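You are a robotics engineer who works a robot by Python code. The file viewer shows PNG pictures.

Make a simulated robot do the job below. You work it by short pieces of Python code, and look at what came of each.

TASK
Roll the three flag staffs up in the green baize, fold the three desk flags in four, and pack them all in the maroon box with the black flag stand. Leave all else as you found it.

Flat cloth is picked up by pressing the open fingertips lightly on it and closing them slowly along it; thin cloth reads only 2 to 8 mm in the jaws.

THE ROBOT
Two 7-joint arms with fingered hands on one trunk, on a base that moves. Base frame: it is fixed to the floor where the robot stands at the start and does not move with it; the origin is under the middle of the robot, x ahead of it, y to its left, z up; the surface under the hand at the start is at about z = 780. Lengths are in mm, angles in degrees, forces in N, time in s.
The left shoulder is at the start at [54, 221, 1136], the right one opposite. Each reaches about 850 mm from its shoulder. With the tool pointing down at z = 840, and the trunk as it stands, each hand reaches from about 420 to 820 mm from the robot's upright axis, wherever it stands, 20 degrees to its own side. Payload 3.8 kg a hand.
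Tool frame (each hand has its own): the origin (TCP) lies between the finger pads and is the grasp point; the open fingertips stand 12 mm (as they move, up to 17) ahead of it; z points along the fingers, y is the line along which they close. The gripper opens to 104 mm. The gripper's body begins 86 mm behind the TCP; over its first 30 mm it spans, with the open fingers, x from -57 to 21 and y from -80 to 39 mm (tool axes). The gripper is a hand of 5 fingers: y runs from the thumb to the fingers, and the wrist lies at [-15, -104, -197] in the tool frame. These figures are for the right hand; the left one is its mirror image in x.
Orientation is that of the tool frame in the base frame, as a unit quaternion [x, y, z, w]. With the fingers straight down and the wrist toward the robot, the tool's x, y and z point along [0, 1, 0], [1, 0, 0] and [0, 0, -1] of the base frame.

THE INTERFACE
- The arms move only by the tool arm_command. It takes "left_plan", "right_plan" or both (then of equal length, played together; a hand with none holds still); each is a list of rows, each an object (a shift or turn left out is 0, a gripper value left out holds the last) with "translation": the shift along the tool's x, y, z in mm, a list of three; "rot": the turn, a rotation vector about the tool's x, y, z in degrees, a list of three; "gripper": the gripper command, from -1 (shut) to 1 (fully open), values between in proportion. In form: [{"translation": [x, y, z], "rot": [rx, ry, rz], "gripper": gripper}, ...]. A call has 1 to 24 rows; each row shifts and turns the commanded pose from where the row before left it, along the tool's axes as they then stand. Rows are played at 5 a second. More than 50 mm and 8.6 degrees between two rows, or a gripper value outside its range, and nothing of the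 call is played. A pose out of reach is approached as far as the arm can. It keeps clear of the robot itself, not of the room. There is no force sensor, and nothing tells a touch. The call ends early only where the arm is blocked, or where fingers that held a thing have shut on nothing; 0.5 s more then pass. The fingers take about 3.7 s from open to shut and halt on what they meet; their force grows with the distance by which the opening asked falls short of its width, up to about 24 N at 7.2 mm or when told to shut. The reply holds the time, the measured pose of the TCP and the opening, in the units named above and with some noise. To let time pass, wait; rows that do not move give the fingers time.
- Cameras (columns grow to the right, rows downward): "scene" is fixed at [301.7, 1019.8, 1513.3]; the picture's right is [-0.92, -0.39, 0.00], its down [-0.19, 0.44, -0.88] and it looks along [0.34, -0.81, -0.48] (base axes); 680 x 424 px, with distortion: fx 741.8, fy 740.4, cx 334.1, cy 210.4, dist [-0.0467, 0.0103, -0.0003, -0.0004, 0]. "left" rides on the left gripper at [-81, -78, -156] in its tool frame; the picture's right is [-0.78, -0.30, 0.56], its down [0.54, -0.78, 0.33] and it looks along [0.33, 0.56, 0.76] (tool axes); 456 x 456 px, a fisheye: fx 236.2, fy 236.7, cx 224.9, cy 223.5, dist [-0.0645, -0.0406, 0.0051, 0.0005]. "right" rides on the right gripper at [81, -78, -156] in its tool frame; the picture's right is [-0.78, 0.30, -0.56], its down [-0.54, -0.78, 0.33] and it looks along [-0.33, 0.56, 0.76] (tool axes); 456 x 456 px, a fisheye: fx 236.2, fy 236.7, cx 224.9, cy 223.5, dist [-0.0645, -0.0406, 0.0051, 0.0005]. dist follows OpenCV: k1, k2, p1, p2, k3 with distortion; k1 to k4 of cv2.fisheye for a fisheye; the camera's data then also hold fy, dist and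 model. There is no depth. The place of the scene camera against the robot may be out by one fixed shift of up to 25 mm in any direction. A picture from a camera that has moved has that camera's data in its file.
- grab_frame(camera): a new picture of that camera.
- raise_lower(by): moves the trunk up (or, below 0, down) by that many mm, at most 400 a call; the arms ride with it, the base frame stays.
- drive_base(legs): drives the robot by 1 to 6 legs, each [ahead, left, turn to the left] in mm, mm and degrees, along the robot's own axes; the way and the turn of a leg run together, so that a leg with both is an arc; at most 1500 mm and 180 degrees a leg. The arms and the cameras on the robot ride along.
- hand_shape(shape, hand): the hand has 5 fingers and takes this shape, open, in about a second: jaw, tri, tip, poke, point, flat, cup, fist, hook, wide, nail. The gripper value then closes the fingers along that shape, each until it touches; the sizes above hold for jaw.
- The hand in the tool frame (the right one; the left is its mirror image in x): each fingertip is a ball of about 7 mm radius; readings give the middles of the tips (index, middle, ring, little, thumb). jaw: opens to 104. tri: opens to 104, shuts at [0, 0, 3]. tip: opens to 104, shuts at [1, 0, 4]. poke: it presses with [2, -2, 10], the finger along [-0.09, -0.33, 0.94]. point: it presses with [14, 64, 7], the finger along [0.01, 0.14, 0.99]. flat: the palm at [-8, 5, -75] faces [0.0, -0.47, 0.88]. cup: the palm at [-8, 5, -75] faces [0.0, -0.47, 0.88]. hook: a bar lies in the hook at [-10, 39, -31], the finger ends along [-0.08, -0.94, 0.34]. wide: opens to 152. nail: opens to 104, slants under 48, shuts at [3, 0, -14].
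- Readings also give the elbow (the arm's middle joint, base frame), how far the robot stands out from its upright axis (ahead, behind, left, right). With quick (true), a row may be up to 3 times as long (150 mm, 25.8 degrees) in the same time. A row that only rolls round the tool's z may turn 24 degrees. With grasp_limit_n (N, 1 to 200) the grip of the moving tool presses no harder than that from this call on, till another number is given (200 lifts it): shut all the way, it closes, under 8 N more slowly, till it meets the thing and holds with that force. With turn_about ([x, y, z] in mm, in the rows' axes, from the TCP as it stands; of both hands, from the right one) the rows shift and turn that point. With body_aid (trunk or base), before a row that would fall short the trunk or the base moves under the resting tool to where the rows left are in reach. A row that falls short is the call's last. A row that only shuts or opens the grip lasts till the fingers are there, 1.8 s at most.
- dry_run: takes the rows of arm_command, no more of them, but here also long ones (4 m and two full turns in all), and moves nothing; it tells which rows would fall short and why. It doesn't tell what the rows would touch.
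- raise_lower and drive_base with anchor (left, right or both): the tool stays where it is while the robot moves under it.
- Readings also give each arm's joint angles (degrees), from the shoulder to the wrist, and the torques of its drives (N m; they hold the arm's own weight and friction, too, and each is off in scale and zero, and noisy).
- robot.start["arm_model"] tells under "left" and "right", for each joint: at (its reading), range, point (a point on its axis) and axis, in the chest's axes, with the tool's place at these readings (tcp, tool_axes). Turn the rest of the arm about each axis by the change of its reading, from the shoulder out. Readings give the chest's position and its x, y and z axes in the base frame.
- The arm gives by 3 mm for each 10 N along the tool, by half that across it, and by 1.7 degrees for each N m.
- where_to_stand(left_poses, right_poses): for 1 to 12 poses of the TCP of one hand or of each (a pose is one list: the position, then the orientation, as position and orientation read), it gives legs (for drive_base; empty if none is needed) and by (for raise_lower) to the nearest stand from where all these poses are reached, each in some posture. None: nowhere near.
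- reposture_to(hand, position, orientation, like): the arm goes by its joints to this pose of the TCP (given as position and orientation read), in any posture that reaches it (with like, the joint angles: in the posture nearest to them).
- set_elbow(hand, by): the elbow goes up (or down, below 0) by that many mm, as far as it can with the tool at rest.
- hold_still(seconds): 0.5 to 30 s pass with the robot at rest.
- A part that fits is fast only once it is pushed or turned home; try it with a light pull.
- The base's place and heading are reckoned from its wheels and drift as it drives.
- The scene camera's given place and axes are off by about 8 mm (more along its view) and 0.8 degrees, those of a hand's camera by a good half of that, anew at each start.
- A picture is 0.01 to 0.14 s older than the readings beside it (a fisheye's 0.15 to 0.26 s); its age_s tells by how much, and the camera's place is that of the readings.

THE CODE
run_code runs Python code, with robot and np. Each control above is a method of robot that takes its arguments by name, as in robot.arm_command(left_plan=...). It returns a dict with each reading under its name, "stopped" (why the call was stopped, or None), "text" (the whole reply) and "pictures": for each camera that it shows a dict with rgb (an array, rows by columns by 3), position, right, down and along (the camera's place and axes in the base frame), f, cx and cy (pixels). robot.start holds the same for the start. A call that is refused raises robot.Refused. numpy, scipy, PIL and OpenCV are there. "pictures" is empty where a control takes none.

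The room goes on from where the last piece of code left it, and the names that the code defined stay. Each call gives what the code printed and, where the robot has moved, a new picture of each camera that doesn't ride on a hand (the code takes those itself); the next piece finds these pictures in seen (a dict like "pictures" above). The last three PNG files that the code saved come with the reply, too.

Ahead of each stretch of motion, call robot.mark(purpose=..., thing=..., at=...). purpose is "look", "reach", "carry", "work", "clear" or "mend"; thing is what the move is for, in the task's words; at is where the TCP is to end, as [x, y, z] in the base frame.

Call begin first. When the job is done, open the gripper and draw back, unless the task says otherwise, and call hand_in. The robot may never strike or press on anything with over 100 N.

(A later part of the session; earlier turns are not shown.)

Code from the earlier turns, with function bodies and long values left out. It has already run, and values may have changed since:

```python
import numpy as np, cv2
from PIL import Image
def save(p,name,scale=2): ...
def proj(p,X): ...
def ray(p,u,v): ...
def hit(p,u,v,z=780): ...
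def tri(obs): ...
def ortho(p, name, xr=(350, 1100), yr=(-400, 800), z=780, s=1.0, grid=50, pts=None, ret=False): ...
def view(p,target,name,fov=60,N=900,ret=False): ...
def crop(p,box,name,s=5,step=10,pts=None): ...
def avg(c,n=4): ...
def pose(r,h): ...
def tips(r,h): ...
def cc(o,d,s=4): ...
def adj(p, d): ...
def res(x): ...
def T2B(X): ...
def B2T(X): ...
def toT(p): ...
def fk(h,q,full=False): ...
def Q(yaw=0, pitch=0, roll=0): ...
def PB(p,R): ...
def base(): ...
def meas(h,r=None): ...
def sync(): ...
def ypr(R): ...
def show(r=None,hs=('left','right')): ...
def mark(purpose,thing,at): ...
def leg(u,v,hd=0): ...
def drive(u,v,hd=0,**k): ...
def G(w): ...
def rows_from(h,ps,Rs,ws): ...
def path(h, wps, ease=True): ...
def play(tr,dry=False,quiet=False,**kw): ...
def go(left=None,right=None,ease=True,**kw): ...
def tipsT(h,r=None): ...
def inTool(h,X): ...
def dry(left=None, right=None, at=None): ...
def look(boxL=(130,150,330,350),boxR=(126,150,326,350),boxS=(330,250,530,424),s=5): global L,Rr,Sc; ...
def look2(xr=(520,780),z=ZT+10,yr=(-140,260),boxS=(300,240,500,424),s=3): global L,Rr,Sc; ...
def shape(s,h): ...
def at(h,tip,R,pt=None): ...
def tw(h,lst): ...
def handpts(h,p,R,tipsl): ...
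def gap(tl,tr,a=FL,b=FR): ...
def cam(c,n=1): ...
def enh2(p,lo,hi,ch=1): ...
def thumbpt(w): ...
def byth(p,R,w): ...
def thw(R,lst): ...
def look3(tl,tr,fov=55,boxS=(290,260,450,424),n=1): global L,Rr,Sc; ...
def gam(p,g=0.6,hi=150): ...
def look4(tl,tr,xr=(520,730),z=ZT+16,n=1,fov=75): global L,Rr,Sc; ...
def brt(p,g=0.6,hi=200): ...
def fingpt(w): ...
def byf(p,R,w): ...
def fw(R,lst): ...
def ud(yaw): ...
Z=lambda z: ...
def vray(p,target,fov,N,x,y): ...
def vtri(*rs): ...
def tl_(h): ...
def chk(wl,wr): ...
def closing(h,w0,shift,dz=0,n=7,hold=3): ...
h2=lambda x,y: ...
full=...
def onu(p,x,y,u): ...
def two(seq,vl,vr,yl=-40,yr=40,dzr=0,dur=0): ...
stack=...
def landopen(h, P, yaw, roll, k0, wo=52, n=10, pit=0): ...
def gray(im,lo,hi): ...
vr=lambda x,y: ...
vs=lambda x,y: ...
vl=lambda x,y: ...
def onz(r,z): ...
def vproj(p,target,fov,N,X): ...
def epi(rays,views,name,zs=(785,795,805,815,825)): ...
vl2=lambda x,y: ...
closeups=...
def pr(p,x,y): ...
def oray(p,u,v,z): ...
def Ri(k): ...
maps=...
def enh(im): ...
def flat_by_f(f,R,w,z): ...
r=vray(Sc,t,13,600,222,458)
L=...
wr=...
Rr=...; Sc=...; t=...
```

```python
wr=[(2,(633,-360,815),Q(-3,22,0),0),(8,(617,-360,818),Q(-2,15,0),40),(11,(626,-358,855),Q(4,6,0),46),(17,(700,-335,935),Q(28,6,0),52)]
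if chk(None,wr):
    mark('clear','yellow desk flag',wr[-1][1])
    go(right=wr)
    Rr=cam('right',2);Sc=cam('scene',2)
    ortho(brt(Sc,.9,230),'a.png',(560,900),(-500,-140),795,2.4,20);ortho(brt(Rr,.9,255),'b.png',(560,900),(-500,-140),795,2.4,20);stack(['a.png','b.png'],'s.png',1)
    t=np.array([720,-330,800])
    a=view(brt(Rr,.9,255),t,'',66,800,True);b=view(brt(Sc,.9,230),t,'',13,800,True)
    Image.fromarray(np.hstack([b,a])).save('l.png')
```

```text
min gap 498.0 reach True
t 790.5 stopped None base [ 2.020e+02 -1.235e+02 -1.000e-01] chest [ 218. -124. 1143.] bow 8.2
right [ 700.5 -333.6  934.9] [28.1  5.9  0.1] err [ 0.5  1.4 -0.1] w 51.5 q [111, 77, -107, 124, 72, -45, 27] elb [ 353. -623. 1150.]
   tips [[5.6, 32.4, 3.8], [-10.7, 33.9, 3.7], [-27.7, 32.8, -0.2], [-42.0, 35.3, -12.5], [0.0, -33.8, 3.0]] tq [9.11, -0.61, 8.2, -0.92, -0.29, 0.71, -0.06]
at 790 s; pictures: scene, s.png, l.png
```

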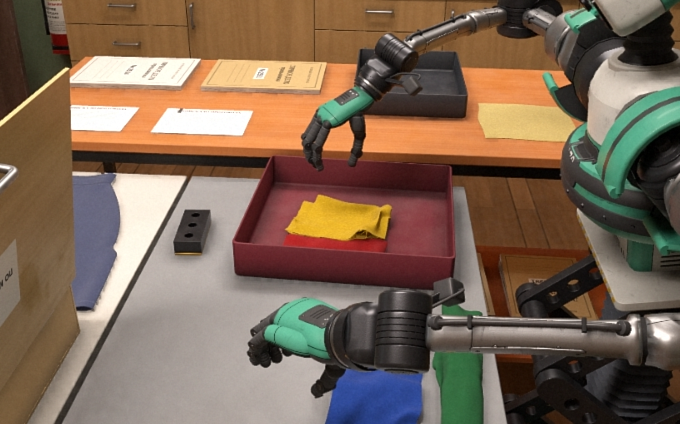

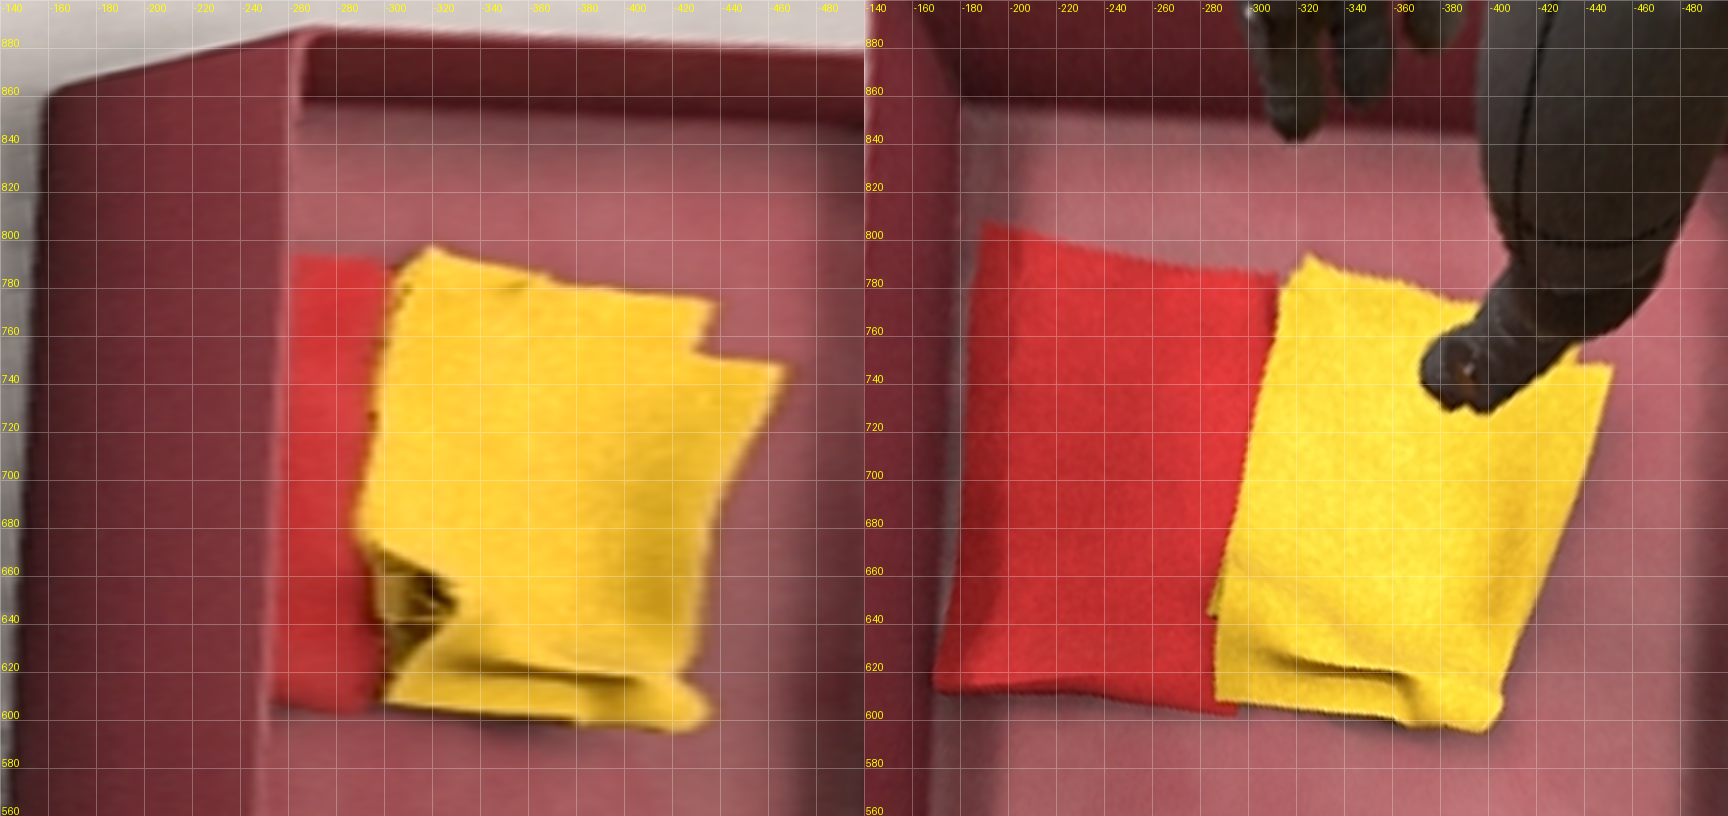

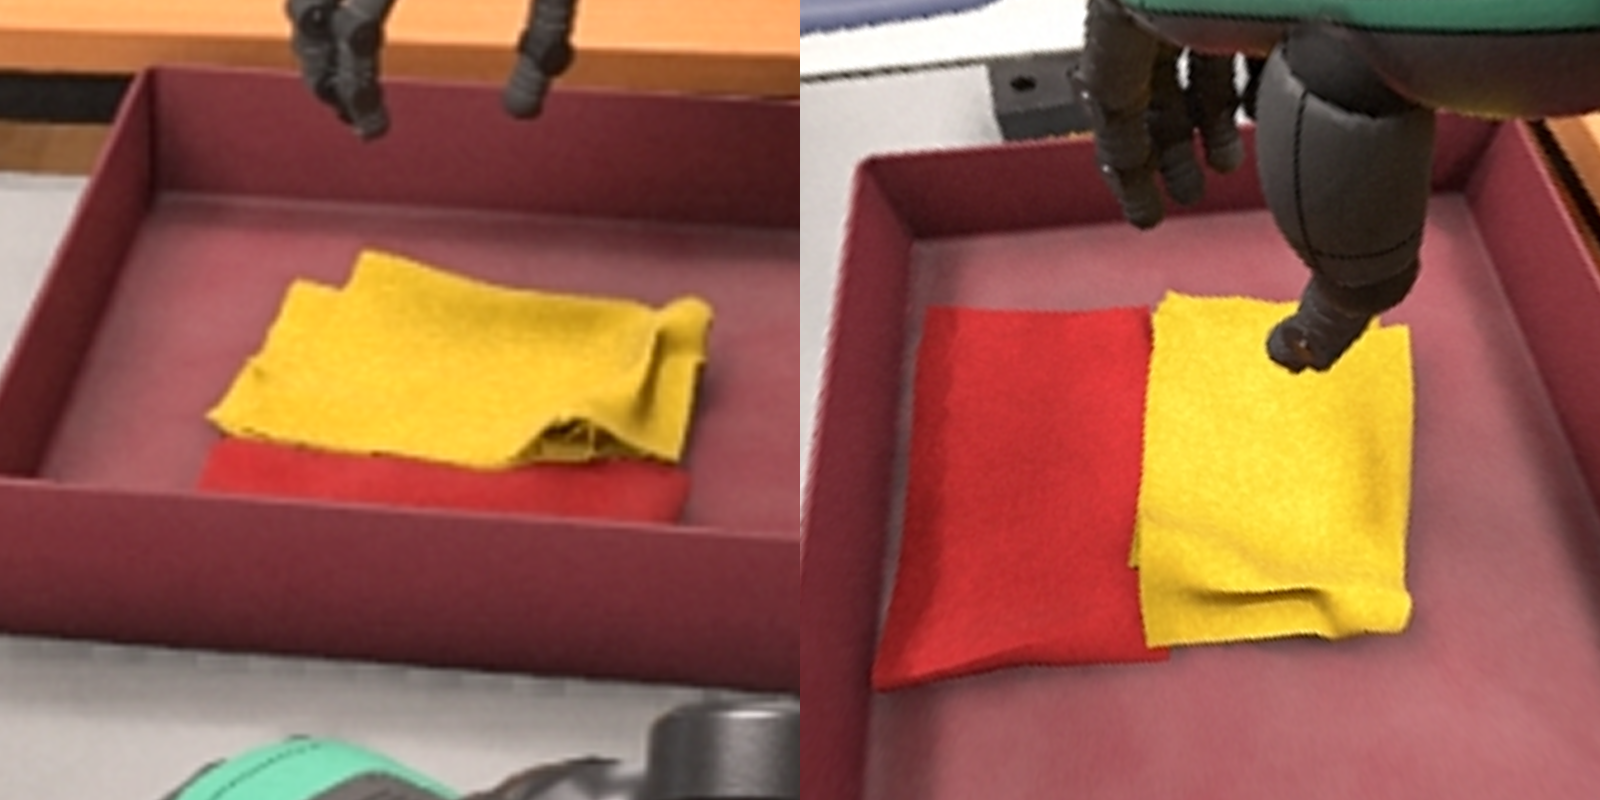

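```python
wr=[(7,(670,-160,930),Q(62,6,0),56),(13,(612,15,885),Q(90,5,1),62)]
wl=[(13,(665,270,915),Q(-62,24,0),46)]
if chk(None,wr):
    mark('reach','blue desk flag',wr[-1][1])
    go(right=wr)
    Rr=cam('right',3);L=cam('left',3);Sc=cam('scene',2)
    ortho(brt(L,.7,200),'a.png',(500,720),(-40,240),793,3,20);ortho(brt(Rr,.9,255),'b.png',(500,720),(-40,240),793,3,20);stack(['a.png','b.png'],'s.png',1)
    t=np.array([612,120,795])
    a=view(brt(Rr,.9,255),t,'',52,900,True);b=view(brt(L,.7,200),t,'',46,900,True)
    def enhb(im):
        r=im[...,2].astype(float);r=cv2.GaussianBlur(r,(0,0),2);d=r-cv2.GaussianBlur(r,(0,0),18)
        return np.clip(128+d*7,0,255).astype(np.uint8)
    Image.fromarray(np.vstack([np.hstack([b,a]),np.repeat(np.hstack([enhb(b),enhb(a)])[...,None],3,2)])).resize((1600,1600)).save('l.png')
```

```text
min gap 165.0 reach True
t 793.5 stopped None base [ 2.020e+02 -1.234e+02 -1.000e-01] chest [ 218. -124. 1143.] bow 8.2
right [612.5  16.5 883.6] [90.   4.8  0.9] err [ 0.5  1.5 -1.4] w 60.1 q [99, 20, -101, 99, 101, -39, -17] elb [ 543. -416. 1132.]
   tips [[5.4, 38.5, 4.4], [-11.0, 38.2, 4.5], [-29.1, 37.5, 0.3], [-43.6, 40.4, -13.0], [-0.1, -37.3, 3.5]] tq [13.98, 0.75, 8.61, -0.51, 0.16, 0.91, -0.05]
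at 794 s; pictures: scene, s.png, l.png
```

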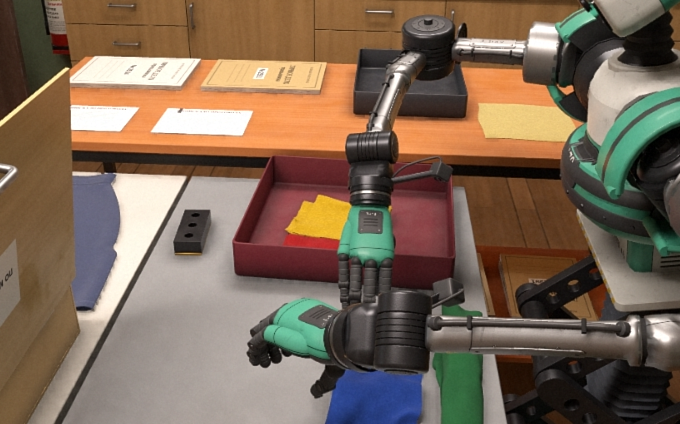

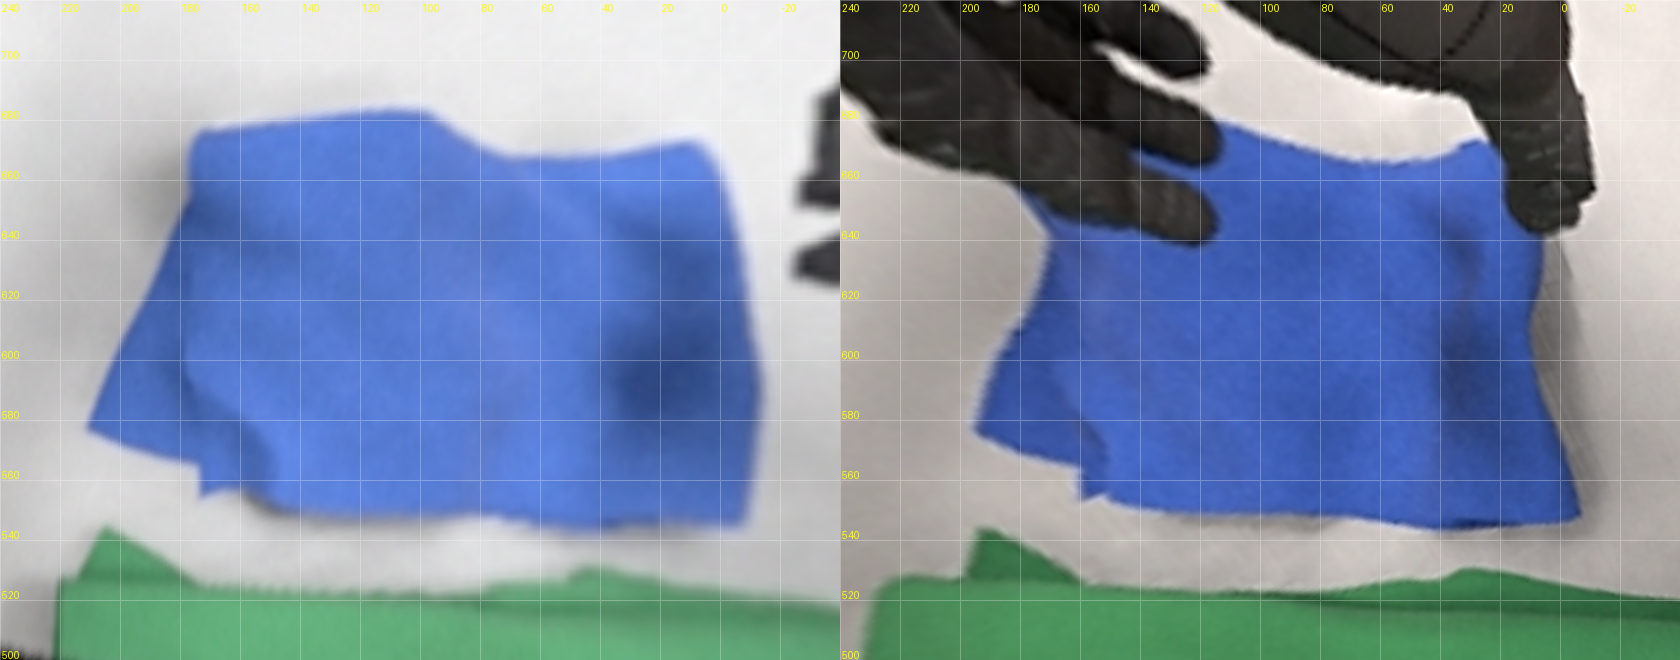

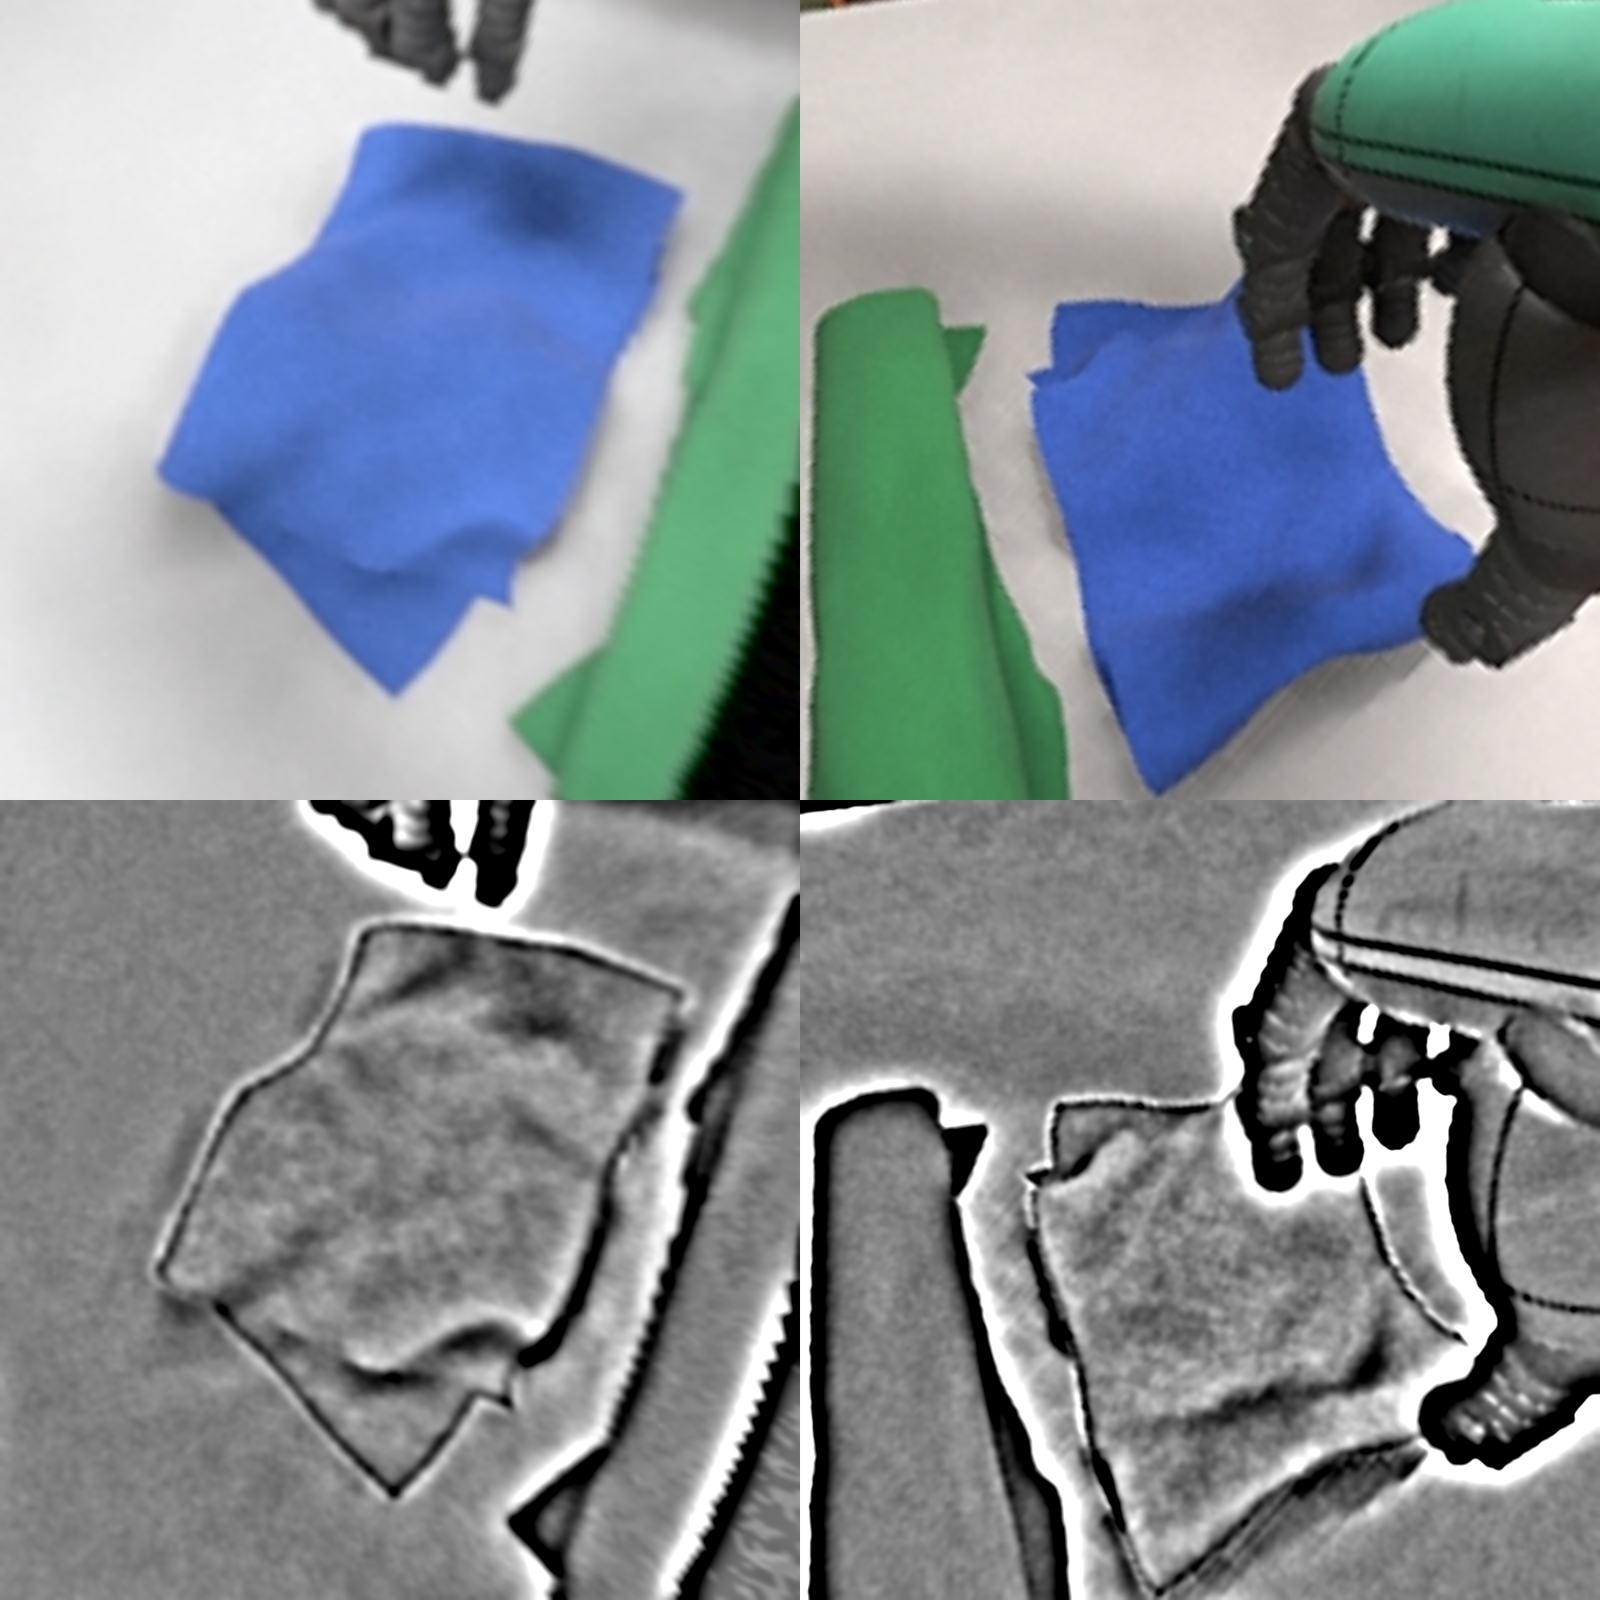

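```python
RRr=Q(89,4,1);fp=np.array([610,59,0.])
wr=[(4,flat_by_f(fp,RRr,60,828),RRr,60),(8,flat_by_f(fp,RRr,58,798),RRr,58)]
if chk(None,wr):
    r=go(right=wr)
```

```text
min gap 162.0 reach True
t 795.4 stopped None base [ 2.020e+02 -1.235e+02 -1.000e-01] chest [ 218. -124. 1143.] bow 8.2
right [610.1  22.8 797.5] [89.2  3.9  0.9] err [ 0.6  0.5 -0.5] w 58.4 q [91, 16, -106, 93, 94, -32, -17] elb [ 544. -396. 1092.]
   tips [[5.8, 36.8, 4.0], [-11.1, 35.9, 4.1], [-27.7, 36.9, 0.0], [-41.7, 39.1, -12.5], [-0.1, -37.3, 3.5]] tq [14.4, -0.48, 8.11, 0.06, 0.13, 0.69, -0.06]
at 795 s; pictures: scene
```

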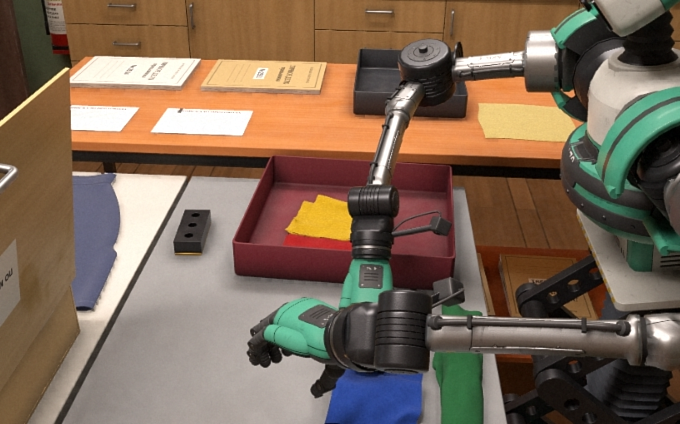

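```python
wr=[(2,flat_by_f(fp,RRr,56,795),RRr,56),(12,flat_by_f(fp,RRr,22,793.5),RRr,22)]
go(right=wr,ease=False)
L=cam('left',2);Rr=cam('right',2)
tt=meas('right')[0]
a=view(brt(Rr,.9,255),tt,'',60,800,True);b=view(brt(L,.7,200),tt,'',34,800,True)
Image.fromarray(np.hstack([b,a])).save('l.png')
```

```text
t 798.4 stopped None base [ 2.020e+02 -1.234e+02 -1.000e-01] chest [ 218. -124. 1143.] bow 8.2
right [609.6  41.1 794.2] [89.2  4.   0.9] err [-0.1  0.8  0.7] w 20.2 q [90, 12, -106, 90, 94, -32, -16] elb [ 545. -379. 1087.]
   tips [[4.6, 14.2, 2.3], [-10.8, 16.4, 2.9], [-28.2, 12.4, 0.2], [-42.4, 14.3, -12.0], [1.1, -10.1, 0.9]] tq [12.32, -0.4, 5.93, -0.25, 0.01, 0.27, -0.13]
at 799 s; pictures: scene, l.png
```

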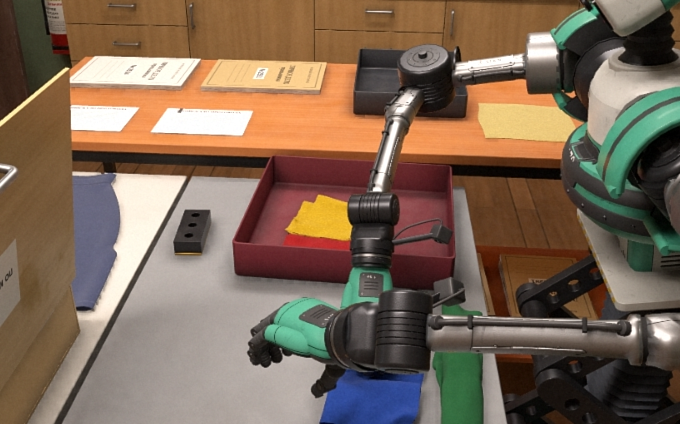

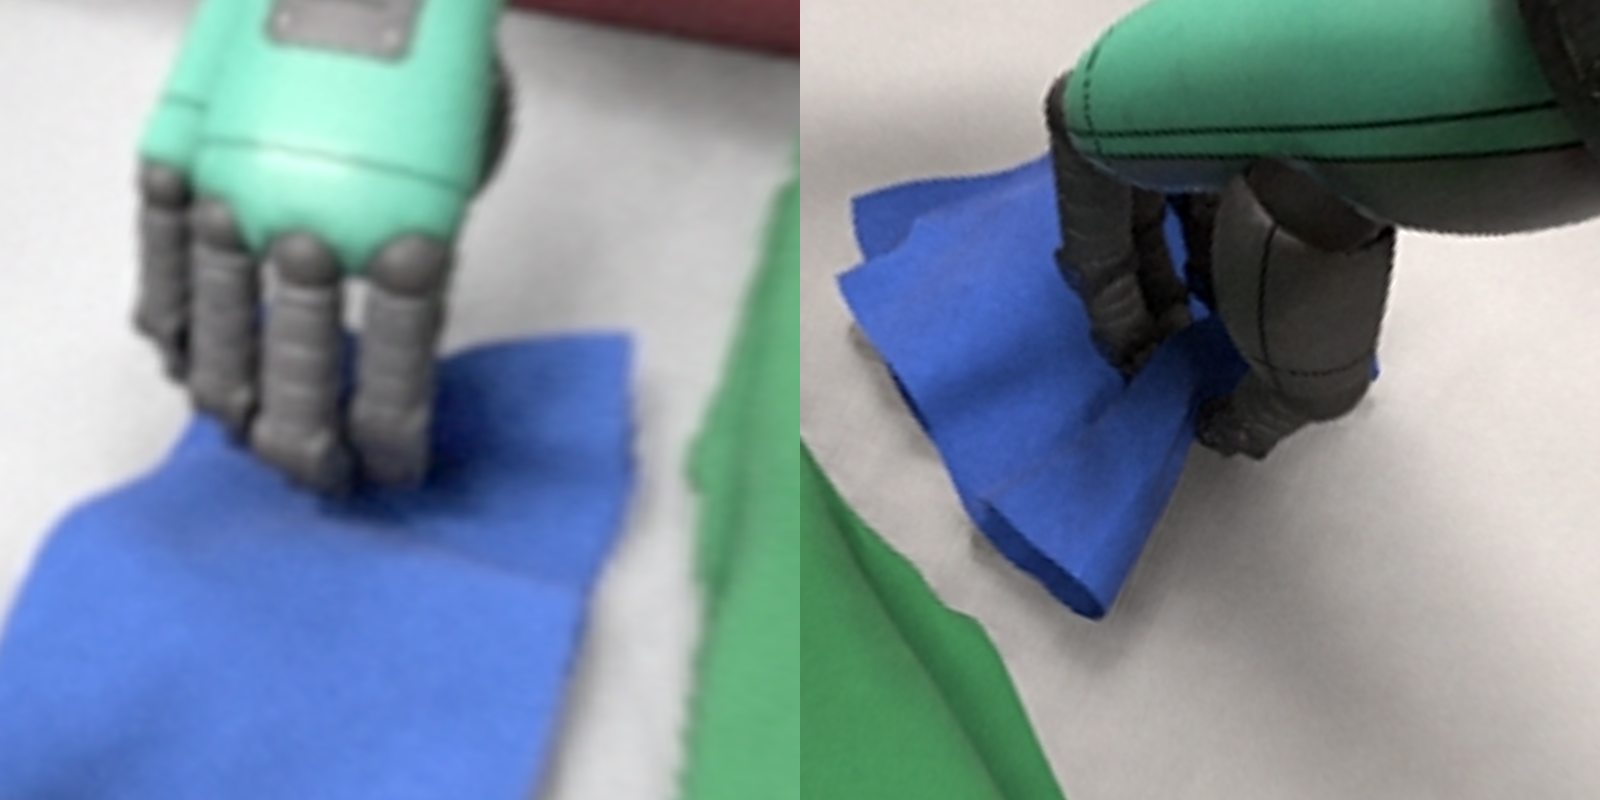

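```python
p=flat_by_f(fp+[0,-3,0],RRr,8,792.5)
go(right=[(4,p,RRr,6),(6,p,RRr,0)],ease=False,grasp_limit_n=18)
mark('carry','blue desk flag',(815,-250,965))
go(right=[(3,p+[0,2,17],RRr,0),(9,p+[6,24,90],Q(88,8,1),0)])
L=cam('left',2);Rr=cam('right',2)
tt=meas('right')[0]+[0,20,-40]
a=view(brt(Rr,.9,255),tt,'',64,800,True);b=view(brt(L,.7,200),tt,'',44,800,True)
Image.fromarray(np.hstack([b,a])).save('l.png')
```

```text
t 800.6 stopped None base [ 2.020e+02 -1.234e+02 -1.000e-01] chest [ 218. -125. 1143.] bow 8.2
right [609.3  45.4 794.2] [89.2  4.1  0.7] err [-0.6  1.2  1.7] w 12.1 q [90, 12, -106, 89, 93, -32, -16] elb [ 545. -375. 1086.]
   tips [[5.6, 12.2, 2.7], [-9.9, 12.2, 2.0], [-28.1, 9.9, -0.7], [-42.0, 12.7, -12.3], [1.6, -4.6, -0.4]] tq [11.36, -0.25, 5.55, -0.26, 0.16, 0.17, -0.15]
t 802.9 stopped None base [ 2.020e+02 -1.235e+02 -1.000e-01] chest [ 218. -124. 1144.] bow 8.2
right [615.8  69.4 881.4] [88.3  7.8  1.2] err [-0.   1.2 -1.1] w 10.8 q [97, 12, -100, 92, 99, -35, -14] elb [ 550. -375. 1124.]
   tips [[5.6, 12.2, 2.7], [-9.7, 11.6, 3.0], [-28.1, 9.9, -0.7], [-44.0, 10.9, -11.8], [2.0, -2.8, -0.4]] tq [14.53, -0.22, 8.91, -0.99, 0.27, 0.8, -0.08]
at 803 s; pictures: scene, l.png
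```

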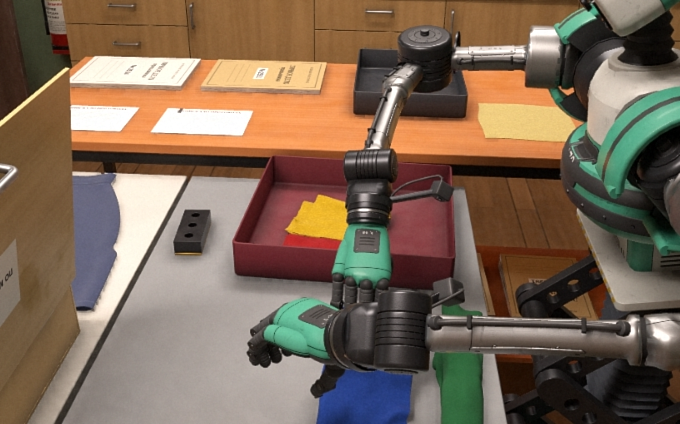

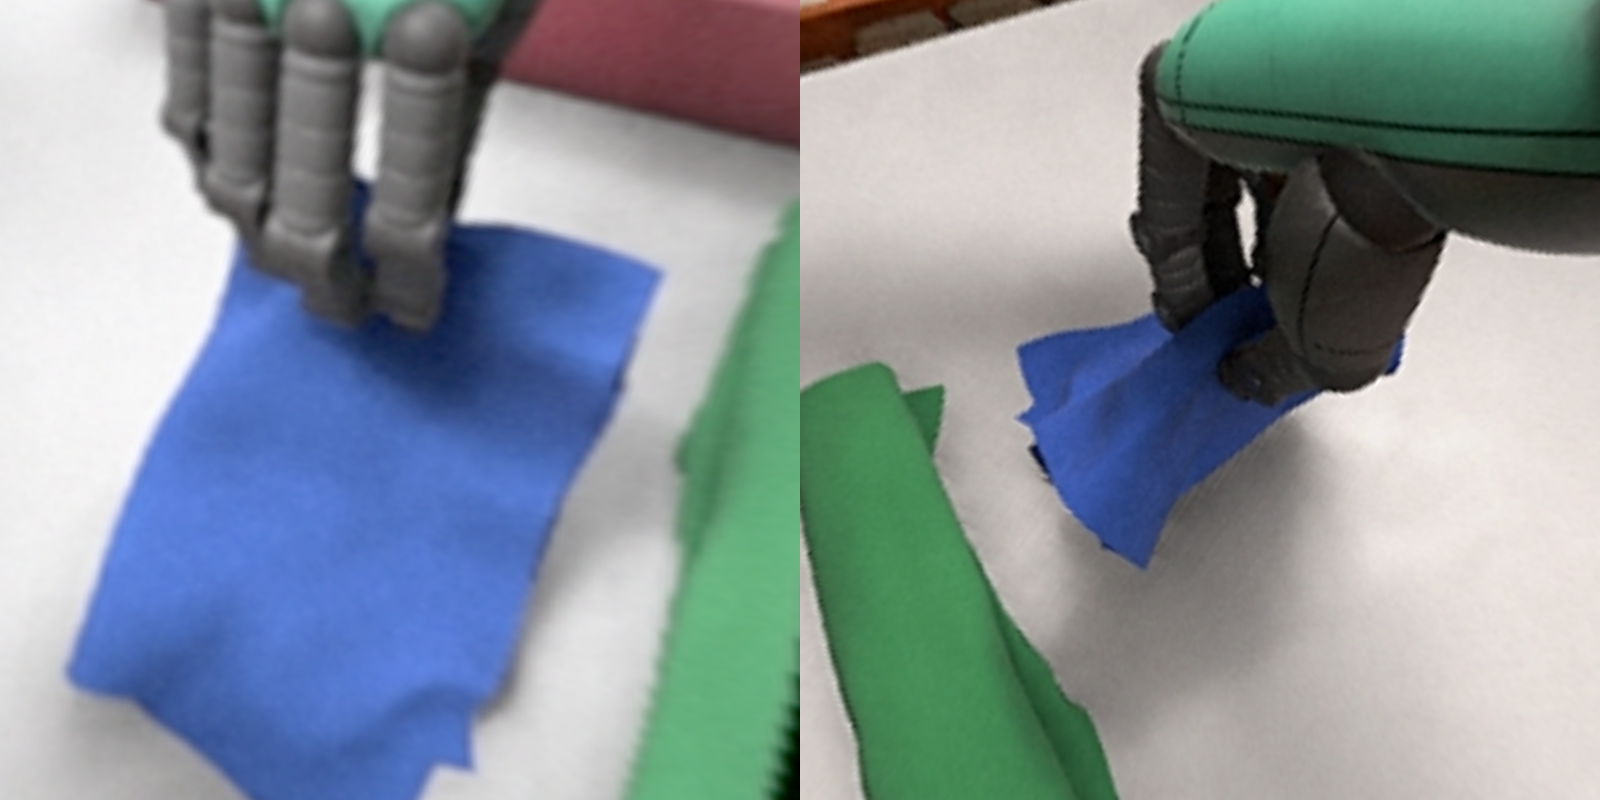

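```python
wr=[(7,(640,75,995),Q(84,10,1),0),(13,(700,-10,1055),Q(56,13,0),0),(24,(803,-243,1045),Q(-3,14,0),0)]
if chk(None,wr):
    go(right=wr)
    Rr=cam('right',2);L=cam('left',2);Sc=cam('scene',2)
    t=meas('right')[0]-Z(85)
    a=view(brt(Rr,.7,255),t,'',60,640,True);b=view(brt(L,.6,200),t,'',28,640,True);c=view(brt(Sc,.6,200),t,'',13,640,True)
    Image.fromarray(np.hstack([b,a,c])).save('l2.png')
```

```text
min gap 125.0 reach True
t 808.3 stopped None base [ 2.020e+02 -1.235e+02 -1.000e-01] chest [ 218. -124. 1144.] bow 8.2
right [ 803.3 -241.5 1044.7] [-2.7 13.9  0.1] err [ 0.3  1.5 -0.3] w 10.7 q [127, 42, -110, 108, 60, -65, 78] elb [ 469. -521. 1239.]
   tips [[5.6, 12.2, 2.7], [-9.7, 11.6, 3.0], [-28.1, 9.9, -0.7], [-44.0, 10.9, -11.8], [0.4, -3.0, 0.0]] tq [13.53, -1.06, 8.18, -3.76, -0.84, 0.29, -0.12]
at 809 s; pictures: scene, l2.png
```

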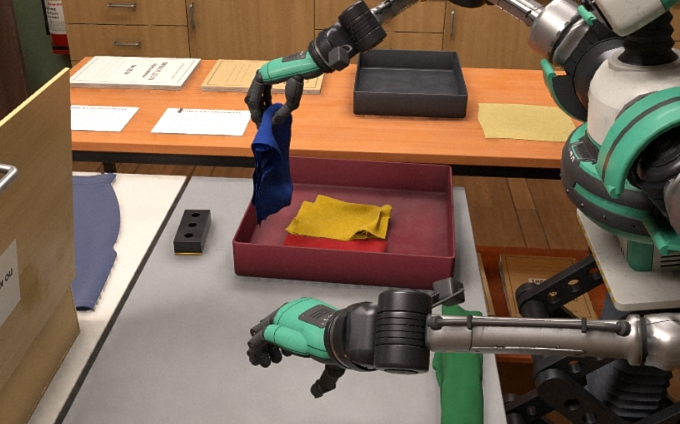

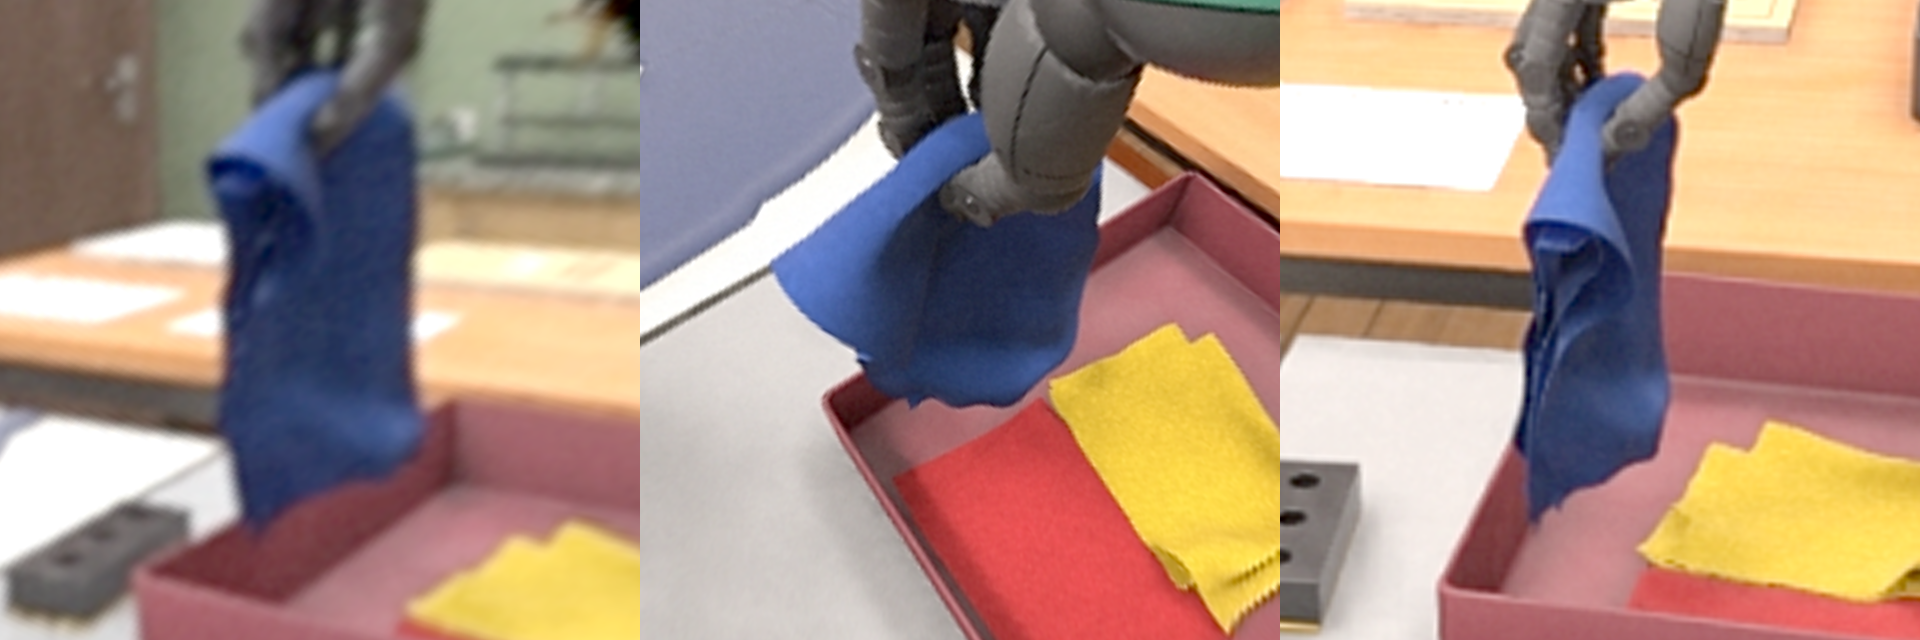

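```python
print(vtri(vray(Rr,t,60,640,272,408),vray(Sc,t,13,640,253,523),vray(L,t,28,640,255,533)))
print(vtri(vray(Sc,t,13,640,376,455),vray(L,t,28,640,410,462)))
print(vtri(vray(Sc,t,13,640,236,450),vray(L,t,28,640,222,430),vray(Rr,t,60,640,217,355)))
print(vtri(vray(Sc,t,13,640,247,222),vray(L,t,28,640,210,160),vray(Rr,t,60,640,135,260)))
Sc=cam('scene',6);L=cam('left',4);Rr=cam('right',4)
tb=t-Z(35)
c=view(brt(Sc,.45,170),tb,'',8,900,True);b=view(brt(L,.5,170),tb,'',18,900,True)
Image.fromarray(np.vstack([np.hstack([b,c]),np.repeat(np.hstack([enhb(b),enhb(c)])[...,None],3,2)])).resize((1500,1500)).save('l.png')
```

```text
(array([ 824.7, -217.3,  863. ]), [np.float64(5.7), np.float64(6.0), np.float64(0.7)])
(array([ 776.5, -272.2,  882.4]), [np.float64(7.5), np.float64(7.5)])
(array([ 836.3, -202.4,  914. ]), [np.float64(3.3), np.float64(4.0), np.float64(5.7)])
(array([ 823.5, -180.1, 1034. ]), [np.float64(1.0), np.float64(1.3), np.float64(0.5)])
at 809 s; pictures: l.png
```

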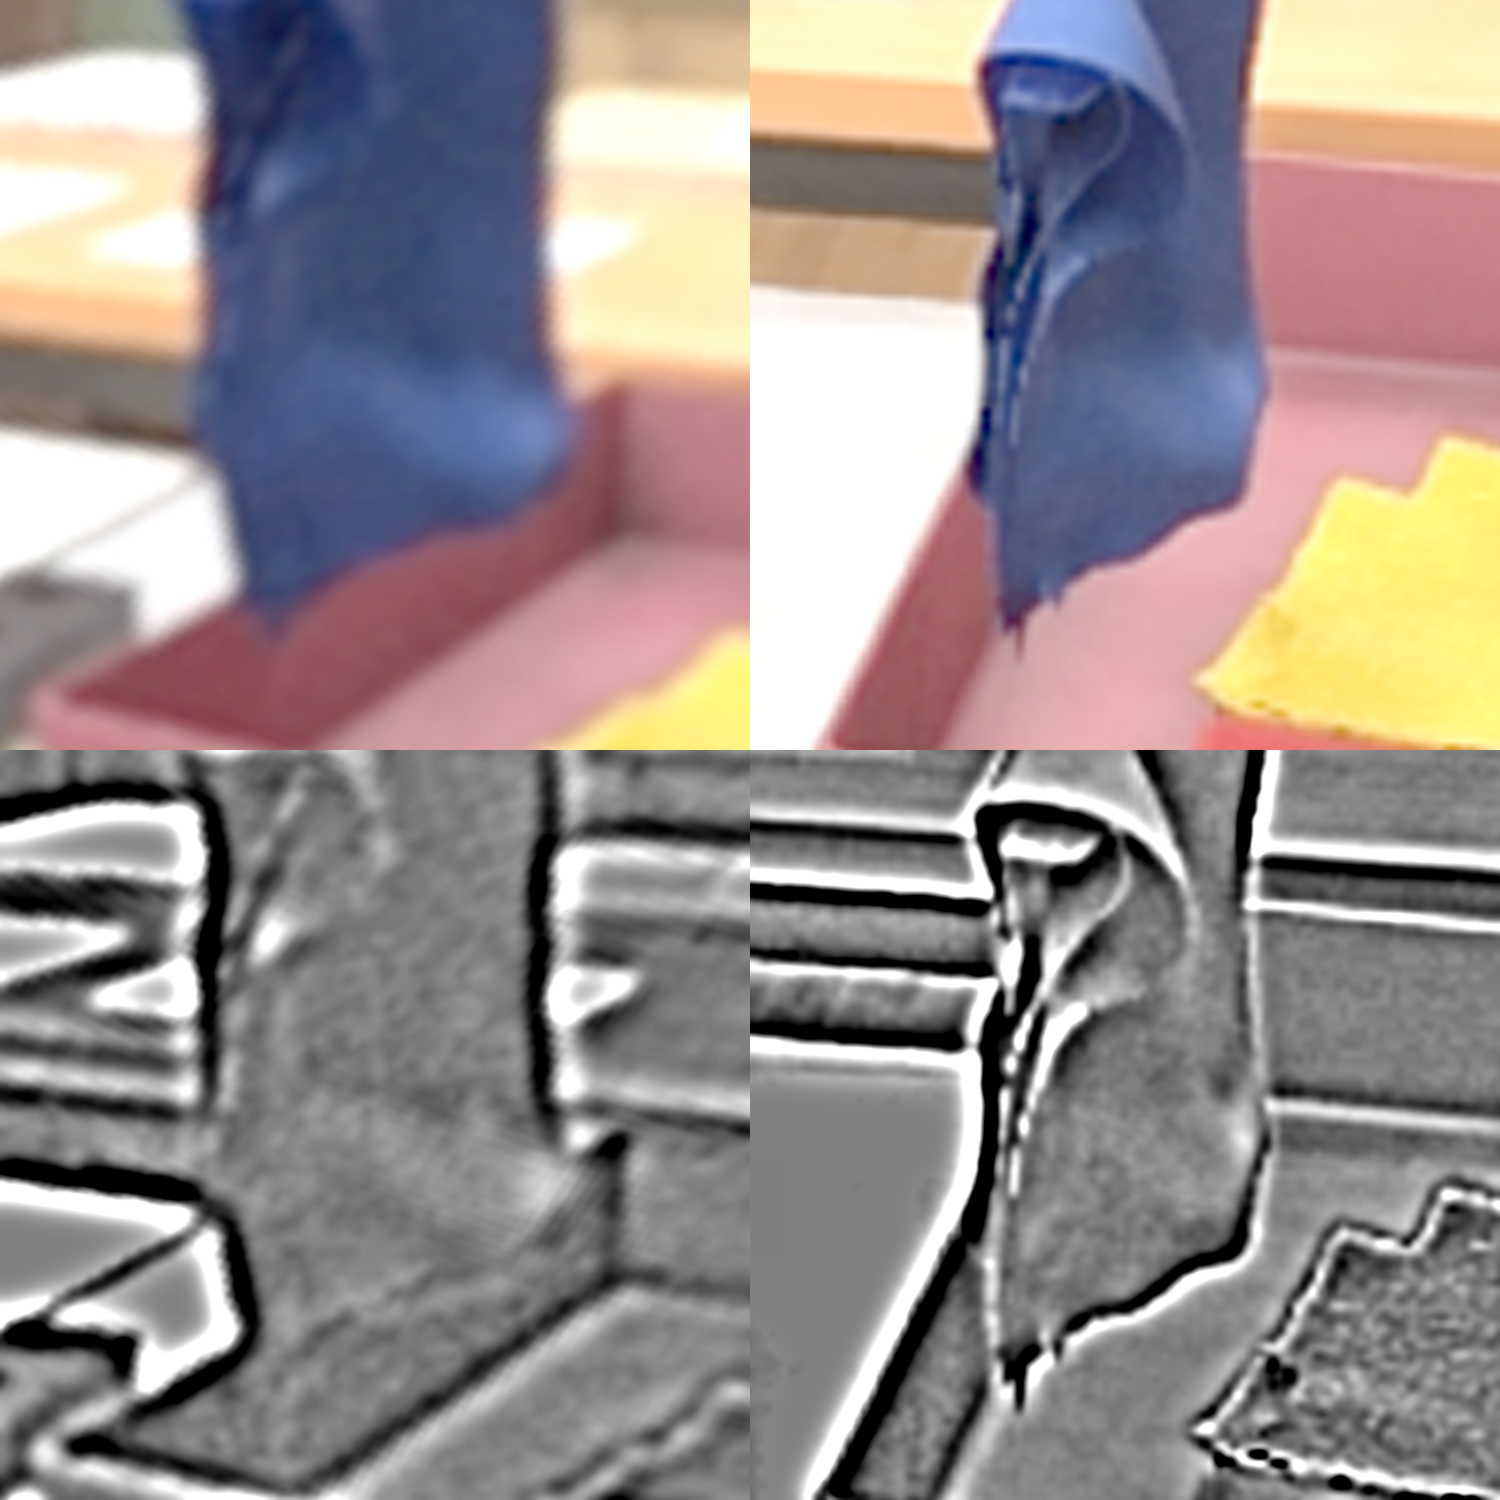

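```python
import inspect
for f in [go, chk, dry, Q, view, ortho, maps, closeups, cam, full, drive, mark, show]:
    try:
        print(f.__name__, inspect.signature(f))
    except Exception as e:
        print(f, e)
show()
Sc=cam('scene','sc'); Rr=cam('right','r'); L=cam('left','l')
```

```text
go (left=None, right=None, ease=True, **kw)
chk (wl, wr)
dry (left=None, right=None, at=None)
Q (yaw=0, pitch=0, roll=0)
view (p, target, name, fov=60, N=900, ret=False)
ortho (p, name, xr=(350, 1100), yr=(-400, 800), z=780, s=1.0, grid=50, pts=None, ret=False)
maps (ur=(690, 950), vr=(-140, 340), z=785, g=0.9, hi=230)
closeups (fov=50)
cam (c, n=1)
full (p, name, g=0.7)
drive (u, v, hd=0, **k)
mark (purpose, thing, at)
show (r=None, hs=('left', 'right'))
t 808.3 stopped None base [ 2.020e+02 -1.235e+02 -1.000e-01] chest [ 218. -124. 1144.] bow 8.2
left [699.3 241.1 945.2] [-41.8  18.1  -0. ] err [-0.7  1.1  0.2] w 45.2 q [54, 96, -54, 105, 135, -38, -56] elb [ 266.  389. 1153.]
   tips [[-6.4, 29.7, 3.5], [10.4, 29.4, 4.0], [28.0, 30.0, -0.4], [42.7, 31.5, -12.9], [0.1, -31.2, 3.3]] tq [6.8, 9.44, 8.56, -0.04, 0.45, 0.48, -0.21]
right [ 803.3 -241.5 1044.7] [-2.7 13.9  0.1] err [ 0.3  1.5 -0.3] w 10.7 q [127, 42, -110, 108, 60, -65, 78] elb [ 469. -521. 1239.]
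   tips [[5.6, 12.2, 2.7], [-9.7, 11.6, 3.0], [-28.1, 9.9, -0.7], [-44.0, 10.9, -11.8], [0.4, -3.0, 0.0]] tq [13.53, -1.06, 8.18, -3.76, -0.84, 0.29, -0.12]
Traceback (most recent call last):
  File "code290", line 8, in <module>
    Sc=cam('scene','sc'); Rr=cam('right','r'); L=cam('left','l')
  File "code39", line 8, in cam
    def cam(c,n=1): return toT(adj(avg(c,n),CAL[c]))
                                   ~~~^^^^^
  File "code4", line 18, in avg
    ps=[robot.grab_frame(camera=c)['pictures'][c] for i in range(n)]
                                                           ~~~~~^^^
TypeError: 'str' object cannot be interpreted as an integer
at 809 s; pictures: none, as the robot has not moved
```

```python
Sc=cam('scene',2); Rr=cam('right',2); L=cam('left',2)
full(Sc,'sc.png'); view(Sc,(720,-300,880),'sv.png',fov=28,N=900); view(L,(780,-260,900),'lv.png',fov=55,N=900)
```

```text
at 809 s; pictures: sc.png, sv.png, lv.png
```

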